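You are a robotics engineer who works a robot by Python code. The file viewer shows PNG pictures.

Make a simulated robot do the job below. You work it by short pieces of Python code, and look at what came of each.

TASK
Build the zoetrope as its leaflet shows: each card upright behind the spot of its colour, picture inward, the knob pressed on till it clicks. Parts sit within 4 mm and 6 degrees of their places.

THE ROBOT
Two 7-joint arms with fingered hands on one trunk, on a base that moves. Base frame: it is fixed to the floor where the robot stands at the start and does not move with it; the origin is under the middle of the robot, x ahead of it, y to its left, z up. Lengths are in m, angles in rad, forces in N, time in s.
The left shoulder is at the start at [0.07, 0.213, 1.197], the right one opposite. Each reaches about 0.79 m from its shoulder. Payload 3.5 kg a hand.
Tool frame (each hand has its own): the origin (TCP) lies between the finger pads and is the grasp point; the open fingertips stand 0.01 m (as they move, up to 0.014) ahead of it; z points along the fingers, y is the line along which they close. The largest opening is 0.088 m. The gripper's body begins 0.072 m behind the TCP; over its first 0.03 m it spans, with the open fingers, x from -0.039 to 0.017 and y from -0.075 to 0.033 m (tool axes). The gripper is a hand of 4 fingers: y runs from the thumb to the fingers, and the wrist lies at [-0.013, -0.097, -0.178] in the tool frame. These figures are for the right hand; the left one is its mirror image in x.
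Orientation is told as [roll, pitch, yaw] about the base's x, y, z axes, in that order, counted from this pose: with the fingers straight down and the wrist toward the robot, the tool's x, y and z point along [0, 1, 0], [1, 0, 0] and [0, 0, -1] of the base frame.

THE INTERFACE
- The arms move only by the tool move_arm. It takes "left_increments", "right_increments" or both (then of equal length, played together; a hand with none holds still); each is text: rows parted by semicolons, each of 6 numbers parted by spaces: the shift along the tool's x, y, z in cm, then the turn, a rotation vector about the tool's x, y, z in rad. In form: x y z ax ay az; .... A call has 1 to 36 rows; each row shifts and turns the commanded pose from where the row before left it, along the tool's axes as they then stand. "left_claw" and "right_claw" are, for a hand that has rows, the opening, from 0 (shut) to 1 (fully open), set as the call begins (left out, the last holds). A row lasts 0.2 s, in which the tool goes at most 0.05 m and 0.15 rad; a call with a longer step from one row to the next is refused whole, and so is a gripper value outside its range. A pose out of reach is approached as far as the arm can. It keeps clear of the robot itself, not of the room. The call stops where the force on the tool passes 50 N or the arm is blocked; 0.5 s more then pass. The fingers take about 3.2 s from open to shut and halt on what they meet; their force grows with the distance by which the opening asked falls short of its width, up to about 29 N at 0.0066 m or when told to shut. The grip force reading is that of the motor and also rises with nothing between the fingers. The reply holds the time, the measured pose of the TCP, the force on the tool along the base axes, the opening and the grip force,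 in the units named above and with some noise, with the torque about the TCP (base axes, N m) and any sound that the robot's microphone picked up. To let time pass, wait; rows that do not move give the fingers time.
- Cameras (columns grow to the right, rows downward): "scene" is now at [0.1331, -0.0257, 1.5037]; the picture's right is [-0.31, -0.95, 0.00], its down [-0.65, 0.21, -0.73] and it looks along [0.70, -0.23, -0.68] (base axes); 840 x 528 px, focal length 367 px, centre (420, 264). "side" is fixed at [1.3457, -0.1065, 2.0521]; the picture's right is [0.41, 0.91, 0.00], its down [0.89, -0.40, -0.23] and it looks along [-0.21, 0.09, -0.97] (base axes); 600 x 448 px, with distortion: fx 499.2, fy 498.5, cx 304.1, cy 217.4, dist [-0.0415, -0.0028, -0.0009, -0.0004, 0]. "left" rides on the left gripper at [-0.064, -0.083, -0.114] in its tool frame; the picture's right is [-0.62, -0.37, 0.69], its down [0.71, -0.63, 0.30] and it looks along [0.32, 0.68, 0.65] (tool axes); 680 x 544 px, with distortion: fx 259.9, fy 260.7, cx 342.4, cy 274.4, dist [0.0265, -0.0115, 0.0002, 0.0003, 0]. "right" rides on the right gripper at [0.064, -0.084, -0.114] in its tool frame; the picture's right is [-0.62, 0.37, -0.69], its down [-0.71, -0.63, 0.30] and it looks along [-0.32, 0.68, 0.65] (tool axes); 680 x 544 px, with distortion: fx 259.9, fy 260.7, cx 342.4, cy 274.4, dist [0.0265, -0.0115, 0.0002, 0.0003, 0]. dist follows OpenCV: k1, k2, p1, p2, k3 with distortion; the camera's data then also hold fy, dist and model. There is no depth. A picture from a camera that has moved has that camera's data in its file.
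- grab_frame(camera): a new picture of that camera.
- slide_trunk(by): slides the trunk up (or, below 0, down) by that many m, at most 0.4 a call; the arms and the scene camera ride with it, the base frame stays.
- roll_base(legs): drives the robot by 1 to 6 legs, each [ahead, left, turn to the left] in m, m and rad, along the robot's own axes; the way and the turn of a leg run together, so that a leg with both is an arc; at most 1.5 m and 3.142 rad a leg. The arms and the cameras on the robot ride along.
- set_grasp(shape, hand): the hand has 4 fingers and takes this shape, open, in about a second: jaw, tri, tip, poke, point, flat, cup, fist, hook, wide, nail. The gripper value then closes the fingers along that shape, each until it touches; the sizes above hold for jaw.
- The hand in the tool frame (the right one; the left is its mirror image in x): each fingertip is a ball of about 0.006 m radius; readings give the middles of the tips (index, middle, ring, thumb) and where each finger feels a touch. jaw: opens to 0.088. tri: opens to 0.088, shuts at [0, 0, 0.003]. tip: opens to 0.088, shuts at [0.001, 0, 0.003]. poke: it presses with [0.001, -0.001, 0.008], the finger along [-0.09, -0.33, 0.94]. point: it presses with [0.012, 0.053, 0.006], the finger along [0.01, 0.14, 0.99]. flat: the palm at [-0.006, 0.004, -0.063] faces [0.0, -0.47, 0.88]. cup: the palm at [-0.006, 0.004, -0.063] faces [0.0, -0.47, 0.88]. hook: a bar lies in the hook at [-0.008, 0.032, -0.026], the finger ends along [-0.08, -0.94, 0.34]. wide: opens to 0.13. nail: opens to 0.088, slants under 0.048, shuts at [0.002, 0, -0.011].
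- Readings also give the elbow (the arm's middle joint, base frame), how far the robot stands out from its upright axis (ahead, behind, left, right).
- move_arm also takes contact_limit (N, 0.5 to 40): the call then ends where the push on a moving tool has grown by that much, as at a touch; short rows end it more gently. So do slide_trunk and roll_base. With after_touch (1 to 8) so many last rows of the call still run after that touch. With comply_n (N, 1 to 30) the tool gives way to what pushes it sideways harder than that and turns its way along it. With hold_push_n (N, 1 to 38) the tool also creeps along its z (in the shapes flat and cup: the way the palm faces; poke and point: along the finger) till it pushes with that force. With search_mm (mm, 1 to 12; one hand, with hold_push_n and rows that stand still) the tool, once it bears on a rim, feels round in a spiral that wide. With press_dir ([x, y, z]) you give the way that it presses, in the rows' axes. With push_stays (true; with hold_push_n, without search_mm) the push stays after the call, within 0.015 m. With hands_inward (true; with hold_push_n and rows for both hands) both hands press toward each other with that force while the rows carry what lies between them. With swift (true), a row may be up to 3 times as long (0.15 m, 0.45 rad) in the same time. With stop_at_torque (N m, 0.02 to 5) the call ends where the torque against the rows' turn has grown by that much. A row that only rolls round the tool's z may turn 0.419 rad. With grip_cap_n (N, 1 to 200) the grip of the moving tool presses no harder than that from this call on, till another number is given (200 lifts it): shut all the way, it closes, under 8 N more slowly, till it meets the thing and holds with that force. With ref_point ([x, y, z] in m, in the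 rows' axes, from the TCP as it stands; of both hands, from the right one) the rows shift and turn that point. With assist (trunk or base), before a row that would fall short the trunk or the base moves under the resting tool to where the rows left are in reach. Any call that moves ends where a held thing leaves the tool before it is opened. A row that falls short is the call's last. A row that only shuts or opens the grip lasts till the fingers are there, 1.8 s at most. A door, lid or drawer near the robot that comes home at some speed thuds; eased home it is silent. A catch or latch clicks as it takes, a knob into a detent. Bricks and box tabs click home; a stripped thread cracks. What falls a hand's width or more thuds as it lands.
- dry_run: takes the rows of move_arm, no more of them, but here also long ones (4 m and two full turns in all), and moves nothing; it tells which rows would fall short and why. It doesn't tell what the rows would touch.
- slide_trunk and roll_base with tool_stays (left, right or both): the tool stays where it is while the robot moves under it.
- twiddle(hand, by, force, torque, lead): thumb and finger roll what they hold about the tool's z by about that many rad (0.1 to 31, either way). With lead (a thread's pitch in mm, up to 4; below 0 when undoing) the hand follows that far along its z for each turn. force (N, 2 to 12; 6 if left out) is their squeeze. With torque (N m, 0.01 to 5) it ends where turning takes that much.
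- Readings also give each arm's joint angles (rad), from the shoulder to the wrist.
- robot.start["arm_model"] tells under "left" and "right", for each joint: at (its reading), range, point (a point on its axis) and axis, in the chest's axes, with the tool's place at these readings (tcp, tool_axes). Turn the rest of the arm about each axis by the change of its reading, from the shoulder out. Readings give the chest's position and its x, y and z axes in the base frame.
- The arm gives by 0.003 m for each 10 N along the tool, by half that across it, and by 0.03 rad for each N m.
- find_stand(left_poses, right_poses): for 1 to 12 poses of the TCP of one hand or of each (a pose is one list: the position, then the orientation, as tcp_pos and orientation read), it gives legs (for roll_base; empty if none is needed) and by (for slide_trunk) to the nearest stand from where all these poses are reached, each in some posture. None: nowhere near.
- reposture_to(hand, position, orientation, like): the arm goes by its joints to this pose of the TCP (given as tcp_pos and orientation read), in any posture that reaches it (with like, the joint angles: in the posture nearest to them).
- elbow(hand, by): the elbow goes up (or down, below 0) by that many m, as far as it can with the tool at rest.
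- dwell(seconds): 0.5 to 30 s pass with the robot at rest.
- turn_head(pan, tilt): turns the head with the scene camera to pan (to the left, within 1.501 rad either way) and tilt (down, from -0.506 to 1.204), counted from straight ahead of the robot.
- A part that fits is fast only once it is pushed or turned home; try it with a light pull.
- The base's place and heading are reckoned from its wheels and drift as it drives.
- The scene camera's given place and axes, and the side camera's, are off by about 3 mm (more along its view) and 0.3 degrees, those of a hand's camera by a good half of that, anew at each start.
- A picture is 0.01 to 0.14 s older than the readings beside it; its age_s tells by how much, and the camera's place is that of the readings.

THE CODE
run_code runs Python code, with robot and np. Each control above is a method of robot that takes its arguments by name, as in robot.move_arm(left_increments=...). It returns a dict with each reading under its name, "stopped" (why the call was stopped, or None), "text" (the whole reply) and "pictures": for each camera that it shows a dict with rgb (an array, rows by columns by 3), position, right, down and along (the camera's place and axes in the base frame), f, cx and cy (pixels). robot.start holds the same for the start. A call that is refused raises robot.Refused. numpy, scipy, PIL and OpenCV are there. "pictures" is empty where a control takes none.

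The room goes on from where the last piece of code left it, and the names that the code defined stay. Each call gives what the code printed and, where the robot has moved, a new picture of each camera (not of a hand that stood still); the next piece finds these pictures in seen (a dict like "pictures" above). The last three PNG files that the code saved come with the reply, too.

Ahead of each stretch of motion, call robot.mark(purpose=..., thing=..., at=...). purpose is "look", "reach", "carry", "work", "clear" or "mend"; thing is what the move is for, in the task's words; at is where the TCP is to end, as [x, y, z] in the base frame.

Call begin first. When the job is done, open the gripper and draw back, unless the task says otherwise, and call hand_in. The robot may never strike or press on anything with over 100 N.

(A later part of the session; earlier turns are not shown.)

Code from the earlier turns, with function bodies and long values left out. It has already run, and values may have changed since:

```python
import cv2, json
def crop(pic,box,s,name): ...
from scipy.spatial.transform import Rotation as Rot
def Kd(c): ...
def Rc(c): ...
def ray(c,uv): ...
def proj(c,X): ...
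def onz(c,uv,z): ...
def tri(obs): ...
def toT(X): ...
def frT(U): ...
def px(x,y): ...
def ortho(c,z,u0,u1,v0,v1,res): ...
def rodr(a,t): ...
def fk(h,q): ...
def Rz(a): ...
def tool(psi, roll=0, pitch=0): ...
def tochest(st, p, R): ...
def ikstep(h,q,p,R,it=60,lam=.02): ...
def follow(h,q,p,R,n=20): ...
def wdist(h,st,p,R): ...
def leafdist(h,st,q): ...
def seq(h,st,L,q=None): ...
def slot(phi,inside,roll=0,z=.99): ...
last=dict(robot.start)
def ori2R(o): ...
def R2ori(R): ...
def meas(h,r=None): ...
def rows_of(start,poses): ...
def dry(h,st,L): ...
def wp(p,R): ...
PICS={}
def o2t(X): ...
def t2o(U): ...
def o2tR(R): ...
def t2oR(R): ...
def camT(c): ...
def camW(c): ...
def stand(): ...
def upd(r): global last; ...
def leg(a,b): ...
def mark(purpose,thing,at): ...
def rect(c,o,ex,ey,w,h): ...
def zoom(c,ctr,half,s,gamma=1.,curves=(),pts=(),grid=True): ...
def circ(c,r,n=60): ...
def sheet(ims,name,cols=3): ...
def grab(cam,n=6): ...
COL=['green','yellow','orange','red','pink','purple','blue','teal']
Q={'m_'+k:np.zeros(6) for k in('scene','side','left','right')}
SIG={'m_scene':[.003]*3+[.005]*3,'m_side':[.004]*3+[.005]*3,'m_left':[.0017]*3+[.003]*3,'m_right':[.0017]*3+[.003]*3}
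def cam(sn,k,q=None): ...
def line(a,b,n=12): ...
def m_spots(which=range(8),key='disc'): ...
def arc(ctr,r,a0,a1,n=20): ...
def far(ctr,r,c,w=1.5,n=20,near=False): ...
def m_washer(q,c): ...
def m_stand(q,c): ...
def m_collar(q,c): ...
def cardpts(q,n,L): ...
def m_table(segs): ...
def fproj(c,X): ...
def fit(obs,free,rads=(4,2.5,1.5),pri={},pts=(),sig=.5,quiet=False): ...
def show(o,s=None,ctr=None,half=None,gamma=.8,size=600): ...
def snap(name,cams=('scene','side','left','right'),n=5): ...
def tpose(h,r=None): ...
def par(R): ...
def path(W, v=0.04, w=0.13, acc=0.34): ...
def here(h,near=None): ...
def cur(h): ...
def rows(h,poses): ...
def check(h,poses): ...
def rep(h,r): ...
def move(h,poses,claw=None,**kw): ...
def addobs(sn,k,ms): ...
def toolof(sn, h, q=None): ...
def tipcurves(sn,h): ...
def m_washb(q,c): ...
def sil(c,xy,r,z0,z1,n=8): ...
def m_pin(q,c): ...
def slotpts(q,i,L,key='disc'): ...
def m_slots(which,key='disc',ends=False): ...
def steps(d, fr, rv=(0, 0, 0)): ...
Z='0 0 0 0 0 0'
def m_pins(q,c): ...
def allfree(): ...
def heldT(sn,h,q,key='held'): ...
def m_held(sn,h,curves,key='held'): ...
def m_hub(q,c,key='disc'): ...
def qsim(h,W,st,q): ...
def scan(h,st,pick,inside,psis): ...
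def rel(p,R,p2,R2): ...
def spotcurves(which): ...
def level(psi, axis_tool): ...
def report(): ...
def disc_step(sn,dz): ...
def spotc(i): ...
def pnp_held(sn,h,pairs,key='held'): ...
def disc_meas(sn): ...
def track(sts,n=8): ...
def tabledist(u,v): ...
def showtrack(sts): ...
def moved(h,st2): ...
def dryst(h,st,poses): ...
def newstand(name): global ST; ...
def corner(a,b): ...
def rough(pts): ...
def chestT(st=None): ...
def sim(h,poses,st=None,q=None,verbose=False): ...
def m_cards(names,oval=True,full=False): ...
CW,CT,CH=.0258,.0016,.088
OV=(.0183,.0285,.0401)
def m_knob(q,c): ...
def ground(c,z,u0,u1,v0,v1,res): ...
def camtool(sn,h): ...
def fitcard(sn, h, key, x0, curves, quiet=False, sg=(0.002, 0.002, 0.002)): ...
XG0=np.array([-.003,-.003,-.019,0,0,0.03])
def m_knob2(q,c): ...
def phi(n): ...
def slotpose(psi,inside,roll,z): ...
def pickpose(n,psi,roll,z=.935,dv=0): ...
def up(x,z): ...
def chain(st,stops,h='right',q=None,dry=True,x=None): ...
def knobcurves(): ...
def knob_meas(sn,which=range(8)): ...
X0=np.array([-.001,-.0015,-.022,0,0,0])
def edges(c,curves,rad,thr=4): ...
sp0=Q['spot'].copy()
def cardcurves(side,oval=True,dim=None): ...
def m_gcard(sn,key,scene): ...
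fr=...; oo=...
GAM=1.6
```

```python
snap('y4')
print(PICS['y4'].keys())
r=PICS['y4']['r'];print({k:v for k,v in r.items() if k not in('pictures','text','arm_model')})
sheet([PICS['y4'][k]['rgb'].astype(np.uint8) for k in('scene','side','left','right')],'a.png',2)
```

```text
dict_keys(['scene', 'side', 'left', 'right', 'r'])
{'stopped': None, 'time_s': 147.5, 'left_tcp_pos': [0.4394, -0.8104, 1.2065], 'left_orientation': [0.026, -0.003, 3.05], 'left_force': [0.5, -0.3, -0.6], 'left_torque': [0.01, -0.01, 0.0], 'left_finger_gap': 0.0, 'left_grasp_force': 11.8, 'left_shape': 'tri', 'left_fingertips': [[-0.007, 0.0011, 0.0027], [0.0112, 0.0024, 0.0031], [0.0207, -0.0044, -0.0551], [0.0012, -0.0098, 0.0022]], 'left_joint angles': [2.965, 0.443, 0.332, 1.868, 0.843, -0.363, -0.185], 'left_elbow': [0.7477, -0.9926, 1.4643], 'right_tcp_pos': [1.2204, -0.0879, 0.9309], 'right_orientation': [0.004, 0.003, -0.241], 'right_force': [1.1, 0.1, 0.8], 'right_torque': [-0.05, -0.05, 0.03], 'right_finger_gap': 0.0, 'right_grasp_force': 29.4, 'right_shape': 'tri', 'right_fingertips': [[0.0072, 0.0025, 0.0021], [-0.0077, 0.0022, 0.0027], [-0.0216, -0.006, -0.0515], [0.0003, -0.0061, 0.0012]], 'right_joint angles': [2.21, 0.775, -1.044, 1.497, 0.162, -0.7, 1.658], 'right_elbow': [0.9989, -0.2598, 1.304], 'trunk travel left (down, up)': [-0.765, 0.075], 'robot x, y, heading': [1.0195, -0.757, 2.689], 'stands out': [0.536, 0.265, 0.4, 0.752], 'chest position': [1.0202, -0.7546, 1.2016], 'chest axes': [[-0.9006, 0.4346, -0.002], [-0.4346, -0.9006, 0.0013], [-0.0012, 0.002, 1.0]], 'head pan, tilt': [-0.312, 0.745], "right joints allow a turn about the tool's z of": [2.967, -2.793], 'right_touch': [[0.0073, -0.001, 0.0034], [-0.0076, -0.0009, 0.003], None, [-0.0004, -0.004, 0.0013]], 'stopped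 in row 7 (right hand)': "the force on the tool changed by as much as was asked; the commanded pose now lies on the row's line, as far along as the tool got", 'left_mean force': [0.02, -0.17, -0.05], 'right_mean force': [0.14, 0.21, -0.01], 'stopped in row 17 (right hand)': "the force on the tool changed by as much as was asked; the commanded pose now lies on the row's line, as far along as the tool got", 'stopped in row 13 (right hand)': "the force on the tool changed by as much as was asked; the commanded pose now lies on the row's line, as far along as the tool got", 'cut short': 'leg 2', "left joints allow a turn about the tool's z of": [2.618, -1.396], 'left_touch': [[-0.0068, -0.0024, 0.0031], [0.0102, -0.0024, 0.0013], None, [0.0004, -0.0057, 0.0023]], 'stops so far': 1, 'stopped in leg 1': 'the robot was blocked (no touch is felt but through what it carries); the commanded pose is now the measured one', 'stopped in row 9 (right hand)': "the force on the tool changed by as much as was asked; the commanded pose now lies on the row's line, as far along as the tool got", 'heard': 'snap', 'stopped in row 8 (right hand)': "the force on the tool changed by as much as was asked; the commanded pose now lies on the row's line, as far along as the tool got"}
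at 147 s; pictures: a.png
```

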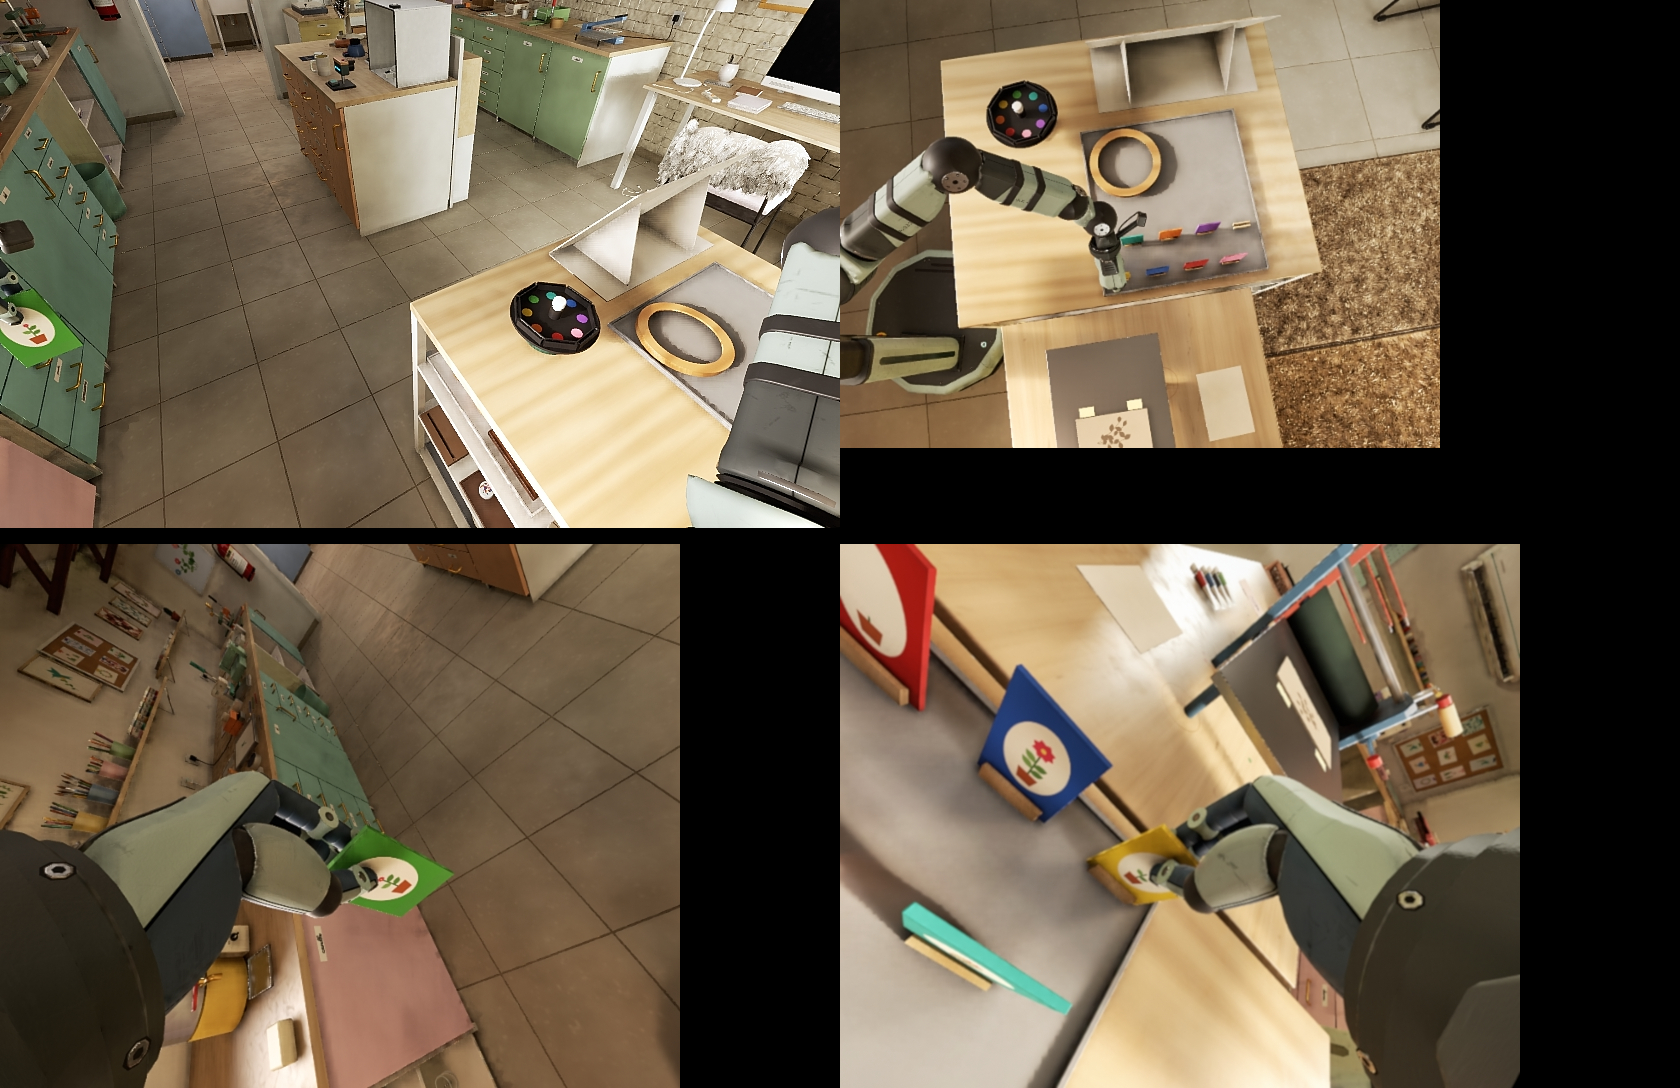

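```python
def m_heldcard(sn,h,key,side,oval=True):
    def f(q,c):
        p,R=heldT(sn,h,q,key);return [C@R.T+p for C in cardcurves(side,oval,q['x_dim'])]
    return f
obs=[];free=[]
for sn in['g4','k1','k2','r0','r1','y3','y4']:
    if 'left' not in PICS[sn]: continue
    k='x_g'+sn;fitcard(sn,'left',k,XG0,cardcurves(-1),quiet=True);print(sn,Q[k]);obs.append((sn,'left',[m_heldcard(sn,'left',k,-1)]));free.append(k)
d0=Q['x_dim'].copy()
fit(obs,free+['x_dim'],rads=(1.5,1.2),pri={'x_dim':(d0,np.array([.00005,.0005,.003,.002,.002,.003]))})
sheet([show(o,size=500) for o in obs[:6]],'a.png',3)
```

```text
g4 [-0.0027  0.0001 -0.0174  0.0586  0.018   0.0477]
k1 [-0.0025  0.0026 -0.0183  0.1786  0.0165 -0.0026]
k2 [-0.0027  0.0003 -0.0184  0.1038  0.026   0.0275]
r0 [-0.0026 -0.0001 -0.0178  0.0772 -0.0194  0.1614]
r1 [-0.003   0.0011 -0.0175  0.1123  0.0321 -0.0426]
y3 [-0.0013  0.0003 -0.0178  0.1131  0.0075  0.0305]
y4 [-0.0012  0.0003 -0.0177  0.1133  0.0069  0.0307]
g4/left:98,0.08 k1/left:105,0.10 k2/left:104,0.08 r0/left:106,0.08 r1/left:106,0.15 y3/left:105,0.16 y4/left:105,0.14
x_gg4 [-0.0027  0.0005 -0.017   0.0628  0.021   0.0429] +- [0.0004 0.0007 0.0008 0.0073 0.0046 0.0049]
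x_gk1 [-0.0024  0.0028 -0.0181  0.1803  0.0178 -0.0056] +- [0.0003 0.0006 0.0007 0.0088 0.0043 0.0053]
x_gk2 [-0.0027  0.0004 -0.0185  0.1059  0.0268  0.0261] +- [0.0003 0.0006 0.0007 0.0076 0.004  0.005 ]
x_gr0 [-0.0026  0.0001 -0.0178  0.0812 -0.019   0.1586] +- [0.0004 0.0006 0.0008 0.0068 0.0046 0.0045]
x_gr1 [-0.003   0.0015 -0.0172  0.1163  0.0338 -0.0462] +- [0.0003 0.0006 0.0008 0.0083 0.0041 0.0054]
x_gy3 [-0.0012  0.0008 -0.0174  0.1183  0.0093  0.0248] +- [0.0004 0.0006 0.0008 0.0079 0.0044 0.0054]
x_gy4 [-0.0012  0.0009 -0.0173  0.1191  0.009   0.0239] +- [0.0004 0.0006 0.0008 0.0079 0.0044 0.0054]
x_dim [0.0258 0.0014 0.0881 0.018  0.0282 0.0408] +- [0.     0.     0.0009 0.0001 0.0005 0.0004]
at 147 s; pictures: a.png
```

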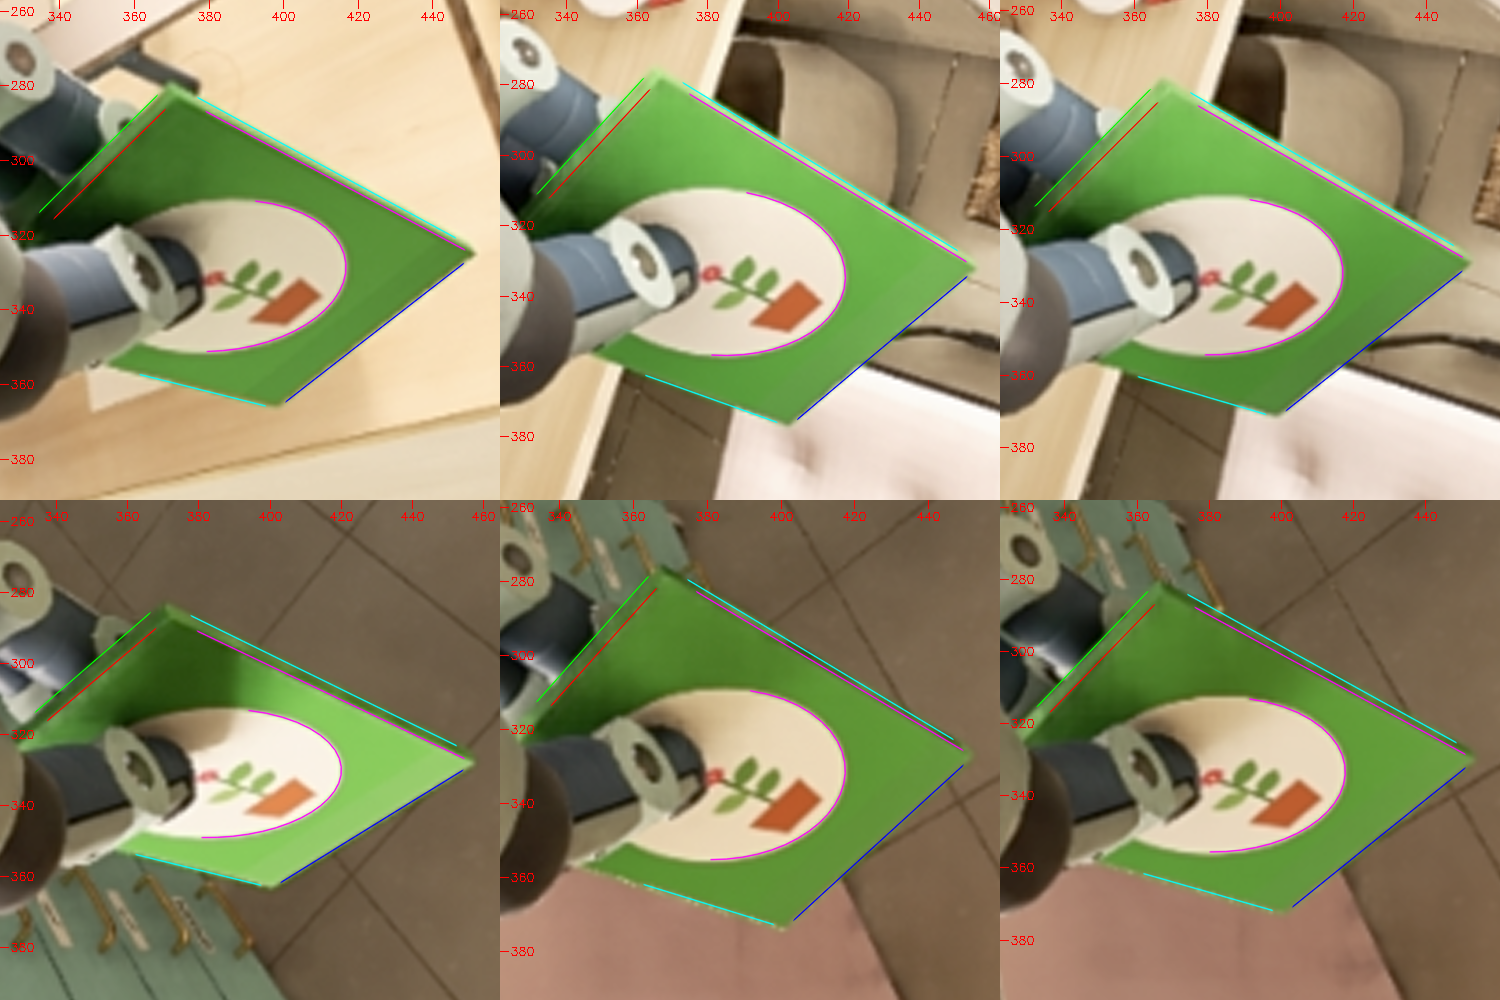

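```python
Q['x_dim']=np.array([.0258,.0015,.0881,.018,.0282,.0408])
o=fitcard('y4','right','x_y',X0,cardcurves(1)[:4]+cardcurves(1)[6:])
x=here('right',0);print(x,phi('yellow'))
tgt=slotpose(phi('yellow'),True,0,1.018)
W=[up(x,x[2]+.02),up(x,1.04),up(x,1.11),up((x+tgt)/2,1.12),up(tgt,1.11),tgt]
P0=[(cur('right')[0]+[0,0,dz],cur('right')[1]) for dz in(.003,.01,.02)]
PS=P0+path(W,v=.045,w=.145)
print(len(PS));q=sim('right',PS)
for p,R in PS: print(np.round(p,3),np.round(par(R)))
sheet([show(o)],'a.png')
```

```text
y4/right:60,0.15
x_y [-0.0012 -0.0013 -0.0235  0.0193  0.001   0.0146] +- [0.0006 0.001  0.0012 0.0068 0.0043 0.0106]
[0.6535 0.3943 0.9309 1.0693 0.2292 0.1719] 232.77053068925034
37
rows 37 err 0.0002 margin 0.23 wd 0.497 leaflet [0.421 0.198 0.181 0.181 0.217] q [ 2.15  0.46 -0.5   1.12 -1.19 -0.67 -0.83] elbow [0.408 0.105 1.322]
[0.653 0.394 0.934] [1. 0. 0.]
[0.653 0.394 0.941] [1. 0. 0.]
[0.653 0.394 0.951] [1. 0. 0.]
[0.653 0.394 0.966] [1. 0. 0.]
[0.653 0.394 0.996] [1. 0. 0.]
[0.653 0.394 1.039] [1. 0. 0.]
[0.652 0.393 1.083] [2. 0. 0.]
[0.635 0.385 1.098] [10.  0.  0.]
[0.618 0.377 1.104] [18.  0.  0.]
[0.602 0.368 1.108] [26.  0.  0.]
[0.585 0.36  1.111] [34.  0.  0.]
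[0.568 0.351 1.113] [42.  0.  0.]
[0.552 0.343 1.114] [50.  0.  0.]
[0.535 0.335 1.115] [59.  0.  0.]
[0.518 0.326 1.116] [67.  0.  0.]
[0.502 0.318 1.116] [75.  0.  0.]
[0.485 0.309 1.117] [83.  0.  0.]
[0.468 0.301 1.117] [91.  0.  0.]
[0.452 0.293 1.117] [99.  0.  0.]
[0.435 0.284 1.117] [107.   0.   0.]
[0.418 0.276 1.117] [115.   0.   0.]
[0.402 0.267 1.117] [123.   0.   0.]
[0.385 0.259 1.117] [131.   0.   0.]
[0.368 0.251 1.117] [140.   0.   0.]
[0.352 0.242 1.117] [148.   0.   0.]
[0.335 0.234 1.116] [156.   0.   0.]
[0.318 0.225 1.116] [164.   0.   0.]
[0.302 0.217 1.115] [172.   0.   0.]
[0.285 0.209 1.114] [-180.    0.    0.]
[0.268 0.2   1.112] [-172.    0.    0.]
[0.252 0.192 1.109] [-164.    0.    0.]
[0.235 0.183 1.104] [-156.    0.    0.]
[0.218 0.175 1.097] [-148.    0.    0.]
[0.202 0.167 1.084] [-139.    0.    0.]
[0.185 0.158 1.061] [-131.    0.    0.]
[0.177 0.154 1.033] [-128.    0.    0.]
[0.176 0.154 1.018] [-127.    0.    0.]
at 147 s; pictures: a.png
```

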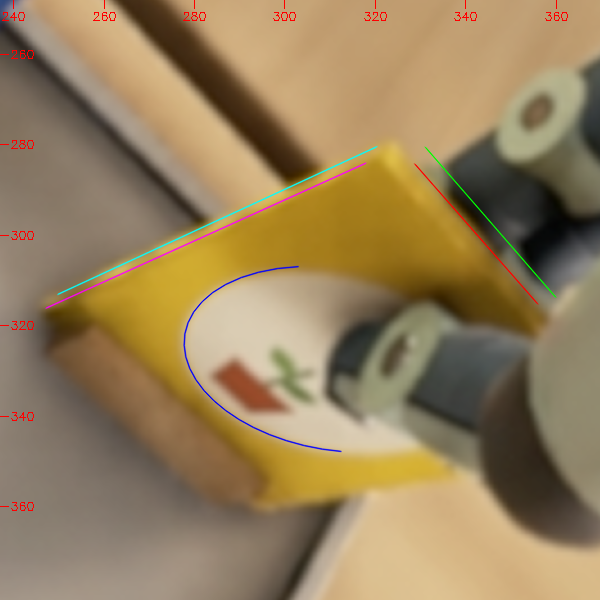

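```python
P0=[(cur('right')[0]+[0,0,dz],cur('right')[1]) for dz in(.006,.02)]
PS=P0+path(W,v=.045,w=.145)
print(len(PS));check('right',PS)
for k in [k for k in last if k.startswith('stopped in') or k in('heard','cut short')]: last.pop(k)
mark('carry','yellow card',tgt[:3])
r=move('right',PS)
snap('y5',('scene','side','right'))
```

```text
36
rows 36 err 0.0002 margin 0.23 wd 0.497 leaflet [0.421 0.198 0.181 0.181 0.217] q [ 2.15  0.46 -0.5   1.12 -1.19 -0.67 -0.83] elbow [0.408 0.105 1.322]
every row is in reach
t 155.2 stop None at [   0.1751    0.1561    1.02   -127.3872    0.       -0.2865] F [ 0.0196  0.3156 -0.4   ] T [-0.01, 0.02, 0.0] gap 0.0 grip 29.0 
  q [2.161, 0.466, -0.513, 1.127, -1.208, -0.665, -0.834] elbow [0.4082 0.1056 1.3235] {'left_touch': [[-0.007, -0.0018, 0.0037], [0.0104, -0.0019, 0.002], None, [0.0015, -0.0044, 0.0021]], 'right_touch': [[0.0077, -0.0022, 0.0032], [-0.0076, -0.0011, 0.0026], None, [-0.0003, -0.0038, 0.0022]], "right joints allow a turn about the tool's z of": [4.712, -0.349], 'stops so far': 1}
at 155 s; pictures: scene, right, side
```

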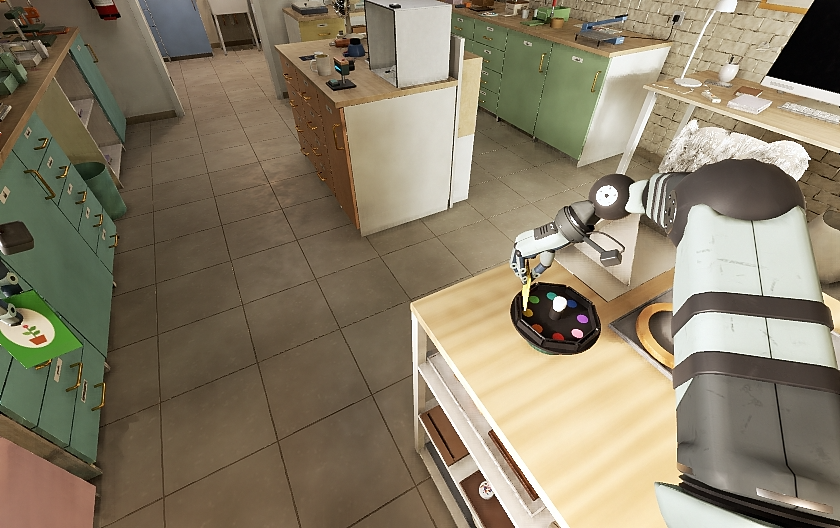

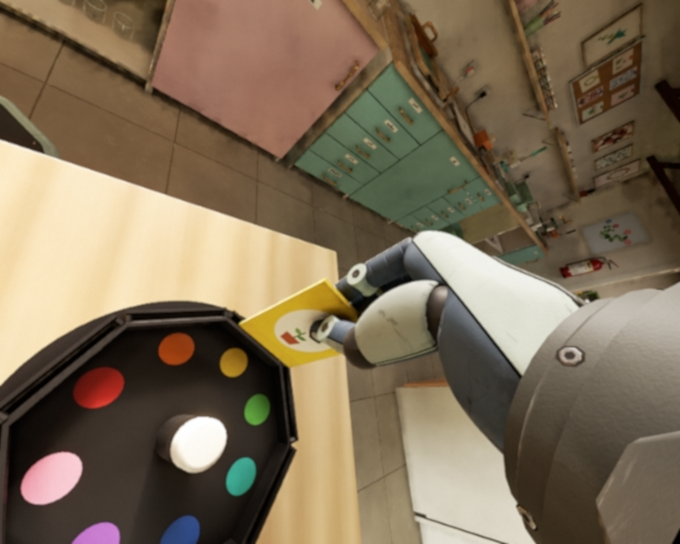

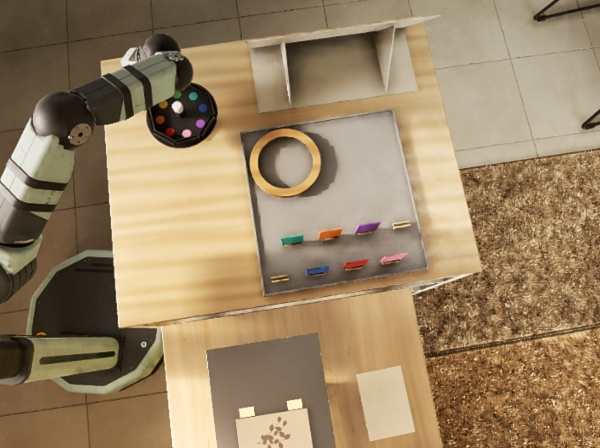

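```python
def slotT(i,q=None):
    q=q or Q;d=q['dp'];R=Rz(d[3]+i*np.pi/4);return d[:3]+R@[q['slot'][0],0,0],R
def cardrel(sn,h,key,name,pr=True):
    p,R=heldT(sn,h,Q,key);ps,Rs=slotT(COL.index(name));CW,CT,CH=Q['x_dim'][:3]
    C=(np.array([[-CW,0,CH],[CW,0,CH],[0,0,CH],[0,0,0]])@R.T+p-ps)@Rs
    if pr: print('radial,tang,z(mm): cornerA',np.round(C[0]*1e3,2),'cornerB',np.round(C[1]*1e3,2),'mid',np.round(C[2]*1e3,2),'top',np.round(C[3]*1e3,2))
    return C
def fitcam(sn,h,ms,rads=(5,3,1.5),sg=(.002,.004)):
    o=addobs(sn,h,ms);SIG['e_'+sn+h]=[sg[0]]*3+[sg[1]]*3;fit([o],['e_'+sn+h],rads=rads);return o
oc=fitcam('y5','right',[m_spots([0,1,2,3,4,5,6,7],'dp')])
X0=np.array([-.001,-.002,-.0205,0,0,0])
o=fitcard('y5','right','x_y',X0,cardcurves(1))
cardrel('y5','right','x_y','yellow')
os_=fitcam('y5','scene',[m_spots([0,2,3,4,5,6],'dp')],rads=(3,1.5))
def boxcurves():
    CW,CT,CH=Q['x_dim'][:3];return [np.array([[-CW,t,0],[CW,t,0],[CW,t,CH],[-CW,t,CH],[-CW,t,0]]) for t in(-CT,CT)]
sheet([show(('y5','right',oc[2]+[m_slots(range(8),'dp',True)]),gamma=.5,size=750),show(o,size=750),show(('y5','scene',[m_held('y5','right',boxcurves(),'x_y')]),size=750),zoom(cam('y5','right'),(265,340),45,750/90,.45)],'a.png',2)
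```

```text
y5/right:118,0.08
e_y5right [ 0.0002 -0.001   0.0002 -0.0004  0.0026 -0.001 ] +- [0.0006 0.0006 0.0003 0.0027 0.0026 0.0008]
y5/right:105,0.13
x_y [-0.0012  0.0005 -0.0215  0.101  -0.005  -0.0117] +- [0.0003 0.0005 0.0007 0.0037 0.0029 0.0048]
radial,tang,z(mm): cornerA [ -7.55 -28.99  30.79] cornerB [-8.1  22.61 30.55] mid [-7.83 -3.19 30.67] top [  0.38  -2.68 118.39]
y5/scene:101,0.09
e_y5scene [-0.0004  0.     -0.0002  0.0002 -0.0004  0.0008] +- [0.0016 0.0016 0.0017 0.0021 0.0024 0.0022]
at 155 s; pictures: a.png
```

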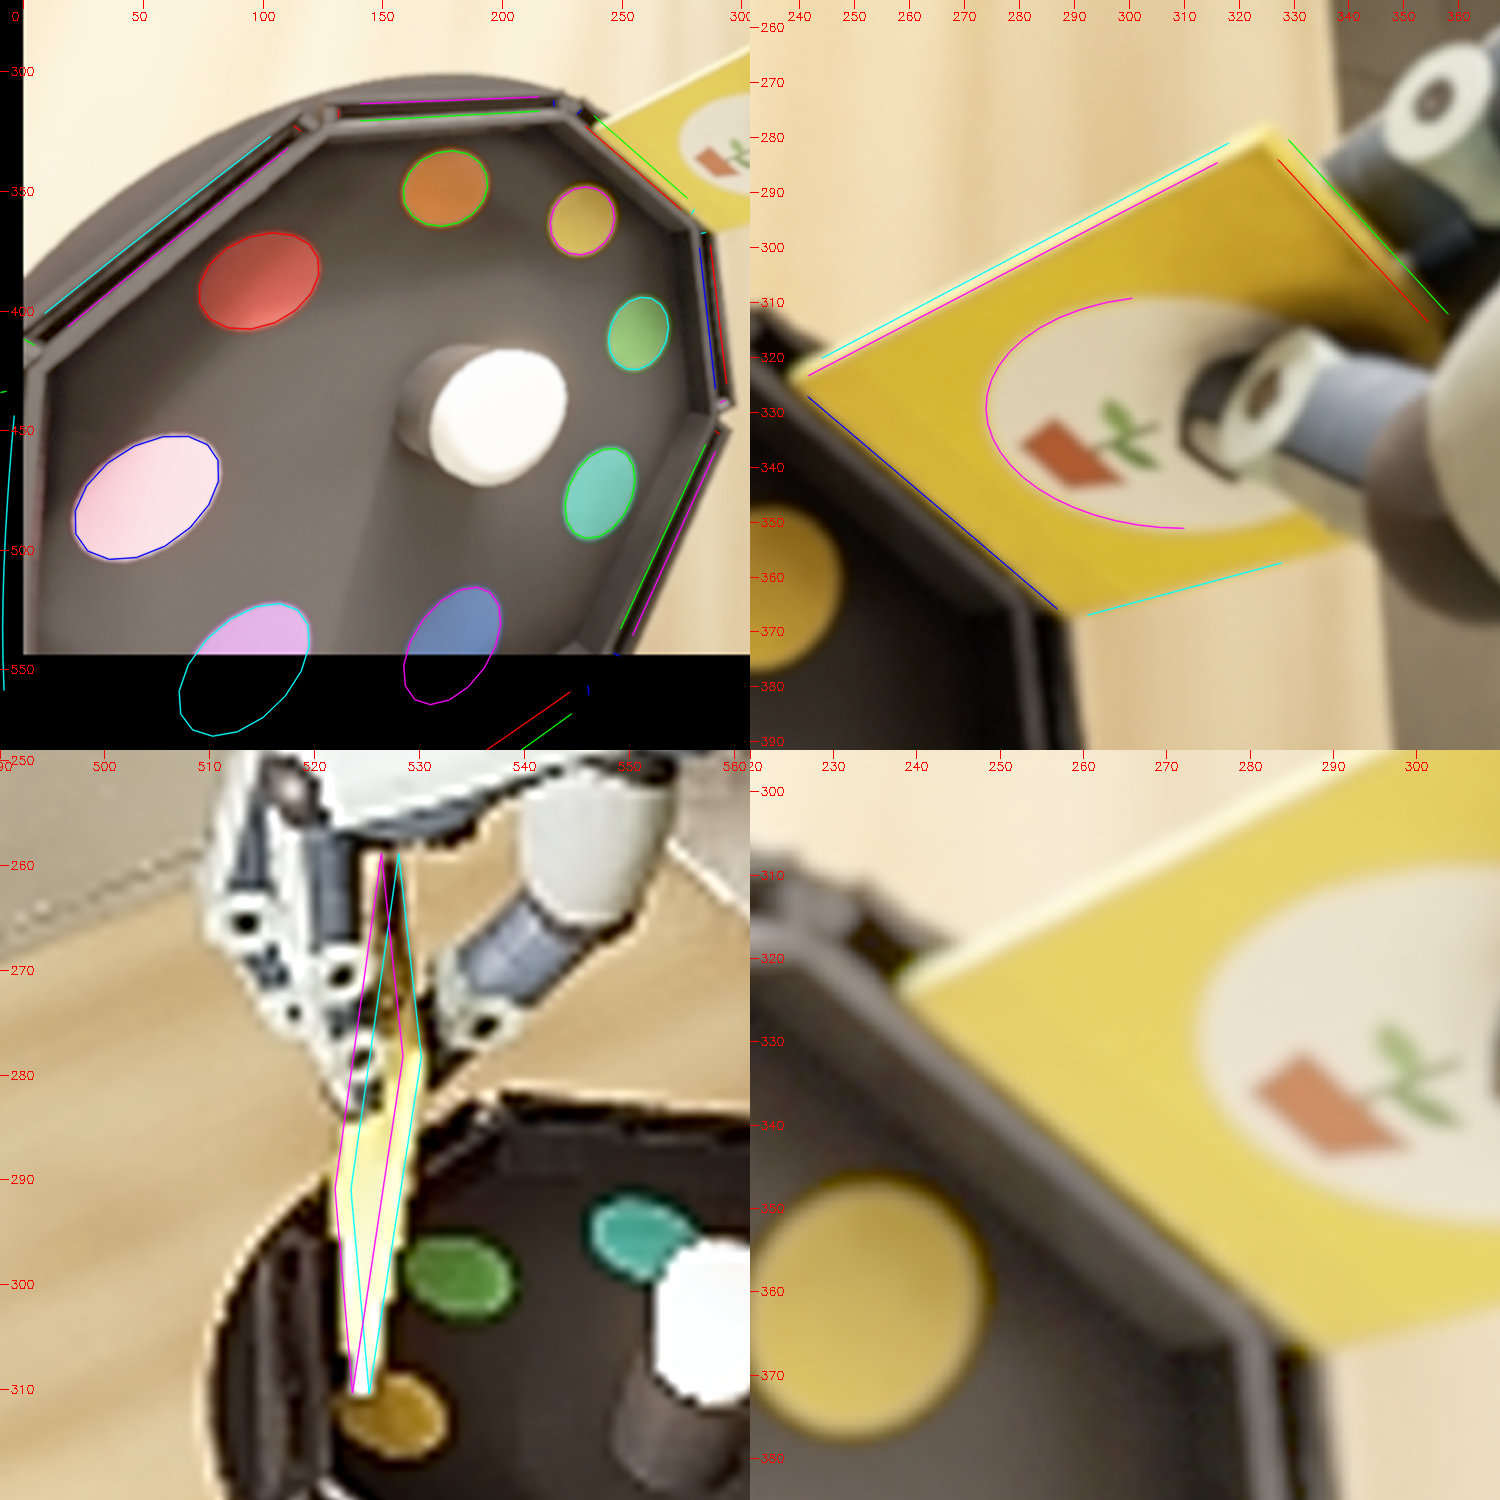

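```python
def align(sn,h,key,name,zb,dr=0,dt=0,lean=0,rollc=0):
    pt,Rt=toolof(sn,h);p,R=heldT(sn,h,Q,key);ps,Rs=slotT(COL.index(name));CH=Q['x_dim'][2]
    s=np.sign(R[:,1]@Rs[:,0]);Rg=np.c_[s*Rs[:,1],s*Rs[:,0],[0,0,-1.]]@rodr([1.,0,0],lean)@rodr([0,1.,0],rollc)
    pg=ps+Rs@[dr,dt,zb]-Rg@[0,0,CH]
    R2=Rg@R.T@Rt;p2=pg+Rg@R.T@(pt-p);d,rv=rel(pt,Rt,p2,R2);print('d',np.round(d*1e3,2),'rv',np.round(rv,3),'to',p2,par(R2));return d,rv,p2,R2
d,rv,p2,R2=align('y5','right','x_y','yellow',.0155)
mark('carry','yellow card',p2-[0,0,.0155])
r=move('right',steps(d,[1,2,2,1],rv)+'; '+Z)
snap('y6',('scene','side','right'))
oc=fitcam('y6','right',[m_spots(range(8),'dp')])
o=fitcard('y6','right','x_y',X0,cardcurves(1));cardrel('y6','right','x_y','yellow')
os_=fitcam('y6','scene',[m_spots([0,2,3,4,5,6],'dp')],rads=(3,1.5))
sheet([show(('y6','right',o[2]+[m_slots([1],'dp',True)]),gamma=.5,size=750),show(('y6','scene',[m_held('y6','right',boxcurves(),'x_y'),m_slots([1],'dp',True)]),size=750,gamma=.5),zoom(cam('y6','right'),(265,340),45,750/90,.45),zoom(cam('y6','scene'),(525,303),25,750/50,.45)],'a.png',2)
```

```text
d [ 2.79  1.52 14.73] rv [-0.093  0.005  0.01 ] to [0.1765 0.1518 1.0049] [-127.8824    0.3204   -5.7863]
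t 156.4 stop None at [   0.1766    0.1515    1.0055 -127.9205    0.3991   -5.6724] F [ 0.225  -0.4576 -0.4   ] T [-0.02, 0.04, 0.0] gap 0.0 grip 28.9 
  q [2.117, 0.531, -0.468, 1.126, -1.236, -0.625, -0.864] elbow [0.413  0.121  1.3101] {'left_touch': [[-0.007, -0.0019, 0.0025], [0.0108, -0.0023, 0.0023], None, [0.0008, -0.0052, 0.0013]], 'right_touch': [[0.0074, -0.0024, 0.0027], [-0.0077, -0.0016, 0.0013], None, [0.0003, -0.0036, 0.0021]], "right joints allow a turn about the tool's z of": [5.76, -0.349], 'stops so far': 1}
y6/right:95,0.08
e_y6right [ 0.0002 -0.0005 -0.0003  0.0004  0.0009  0.0005] +- [0.0005 0.0005 0.0003 0.0026 0.0028 0.0008]
y6/right:106,0.18
x_y [-0.0011  0.0001 -0.0218  0.0964 -0.0071 -0.0119] +- [0.0003 0.0006 0.0007 0.004  0.0031 0.0056]
radial,tang,z(mm): cornerA [  1.   -25.11  15.63] cornerB [ 0.81 26.49 15.56] mid [ 0.9   0.69 15.6 ] top [  0.51   0.8  103.7 ]
y6/scene:101,0.09
e_y6scene [-0.0003 -0.0001 -0.      0.0002 -0.0003  0.0004] +- [0.0016 0.0015 0.0017 0.0021 0.0023 0.0022]
at 156 s; pictures: scene, right, side, a.png
```

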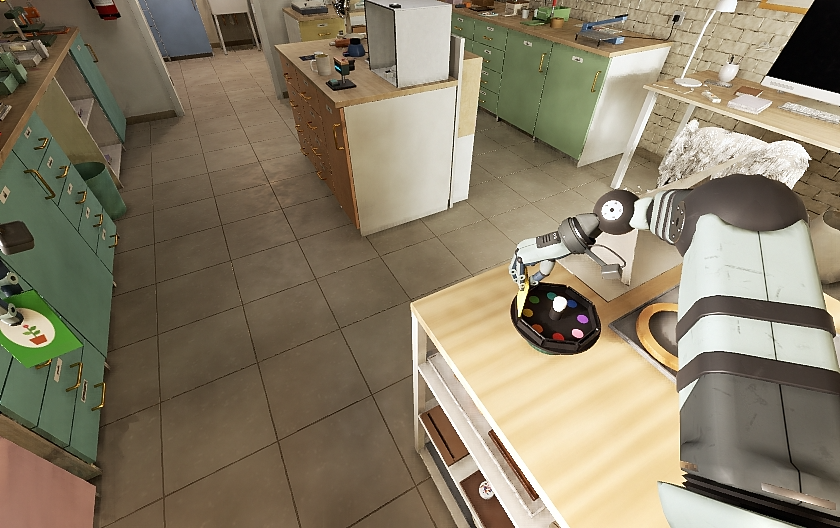

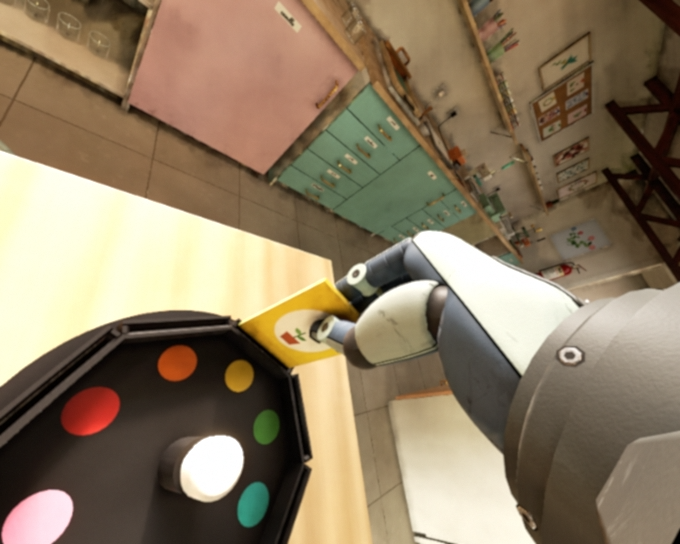

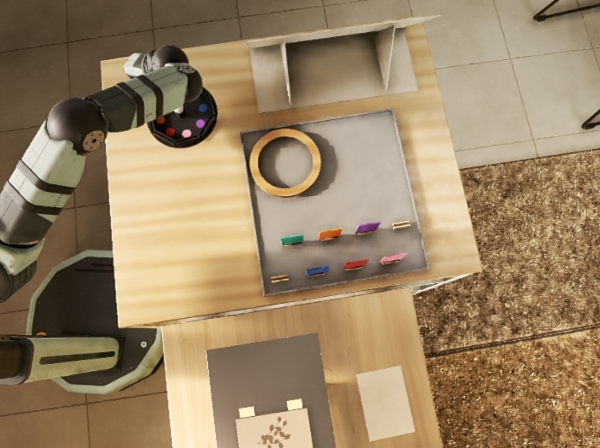

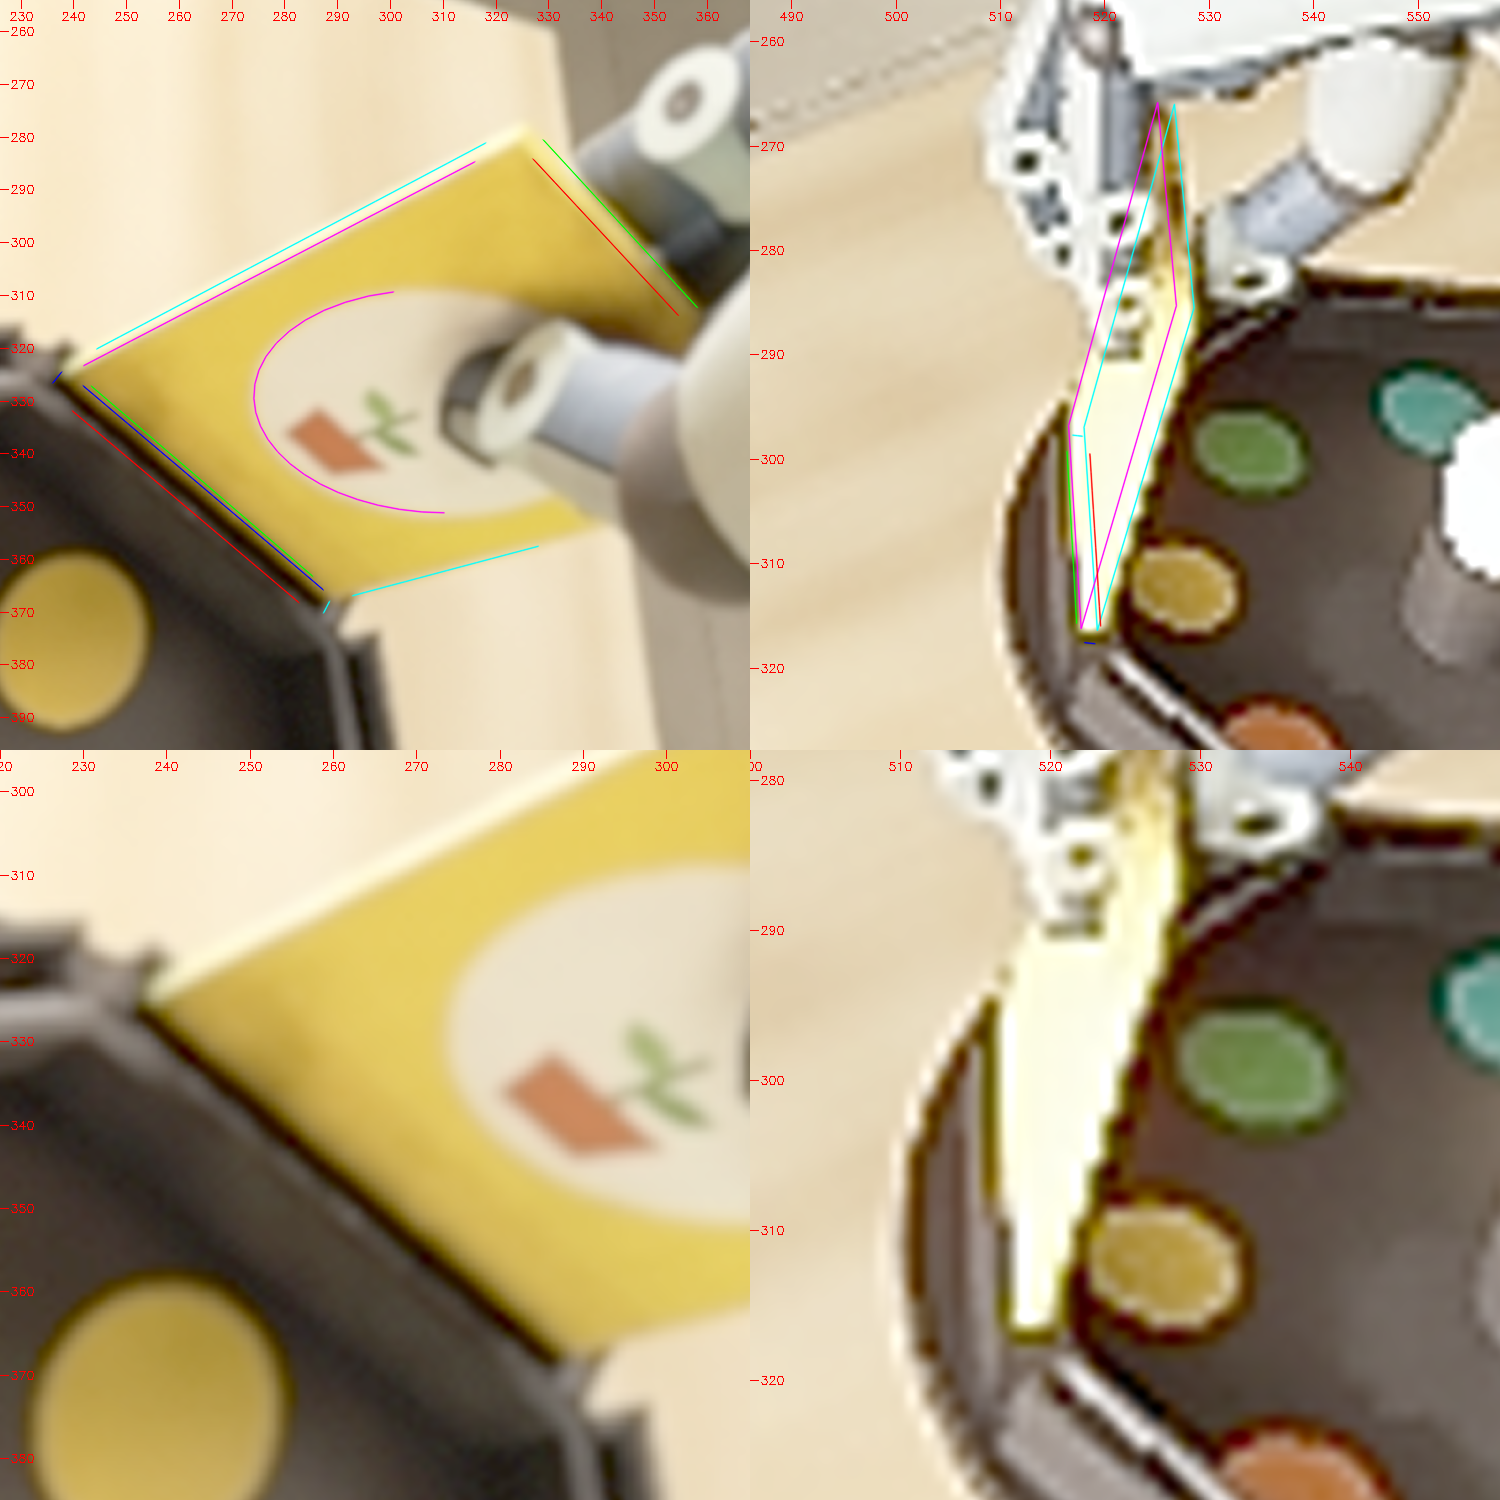

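```python
def slotrows(sn,h,name,L,rv=(0,0,0)):
    pt,Rt=toolof(sn,h);ps,Rs=slotT(COL.index(name));c=np.cumsum(np.array(L,float),0)*1e-3
    return rows_of((np.zeros(3),np.eye(3)),[(Rt.T@Rs@x,Rot.from_rotvec(rv).as_matrix()) for x in c])
r=move('right',slotrows('y6','right','yellow',[[-.6,-.7,-1],[0,0,-1.5],[0,0,-1.5],[0,0,-1.5],[0,0,-2],[0,0,-2.5],[0,0,-2.5],[0,0,-2],[0,0,-1.5],[0,0,-1],[0,0,-1]]),contact_limit=3)
def look(sn,h,name,key,x0,curves,cams=('scene','side'),spots=range(8)):
    snap(sn,tuple(cams)+(h,))
    oc=fitcam(sn,h,[m_spots(spots,'dp')])
    o=fitcard(sn,h,key,x0,curves);cardrel(sn,h,key,name);return oc,o
oc,o=look('y7','right','yellow','x_y',X0,cardcurves(1)[:4]+cardcurves(1)[6:])
sheet([show(('y7','right',o[2]+[m_slots([1],'dp',True)]),gamma=.5,size=750),zoom(cam('y7','right'),(265,340),45,750/90,.45)],'a.png',2)
```

```text
t 159.0 stop None at [   0.1766    0.1522    0.988  -127.8059    0.3991   -5.6724] F [0.2521 0.9982 1.7   ] T [0.02, 0.0, -0.01] gap 0.0 grip 29.0 
  q [2.075, 0.536, -0.457, 1.115, -1.227, -0.602, -0.888] elbow [0.4102 0.1219 1.3001] {'left_touch': [[-0.007, -0.002, 0.0028], [0.0108, -0.0018, 0.0021], None, [0.0014, -0.0047, 0.0012]], 'right_touch': [[0.0079, -0.003, 0.0036], [-0.0081, -0.0018, 0.0019], None, [-0.0001, -0.0036, 0.0015]], "right joints allow a turn about the tool's z of": [5.76, -0.349], 'stops so far': 1}
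y7/right:94,0.10
e_y7right [ 0.0004 -0.0011 -0.0001 -0.0042  0.003  -0.0111] +- [0.0005 0.0005 0.0003 0.0025 0.0028 0.0008]
y7/right:65,0.18
x_y [-0.0015  0.0012 -0.021   0.1153 -0.0083 -0.0019] +- [0.0005 0.001  0.0012 0.0074 0.0043 0.01  ]
radial,tang,z(mm): cornerA [ -0.65 -26.42  -1.34] cornerB [ 0.21 25.18 -1.36] mid [-0.22 -0.62 -1.35] top [ 0.44 -0.61 86.75]
at 159 s; pictures: scene, right, side, a.png
```

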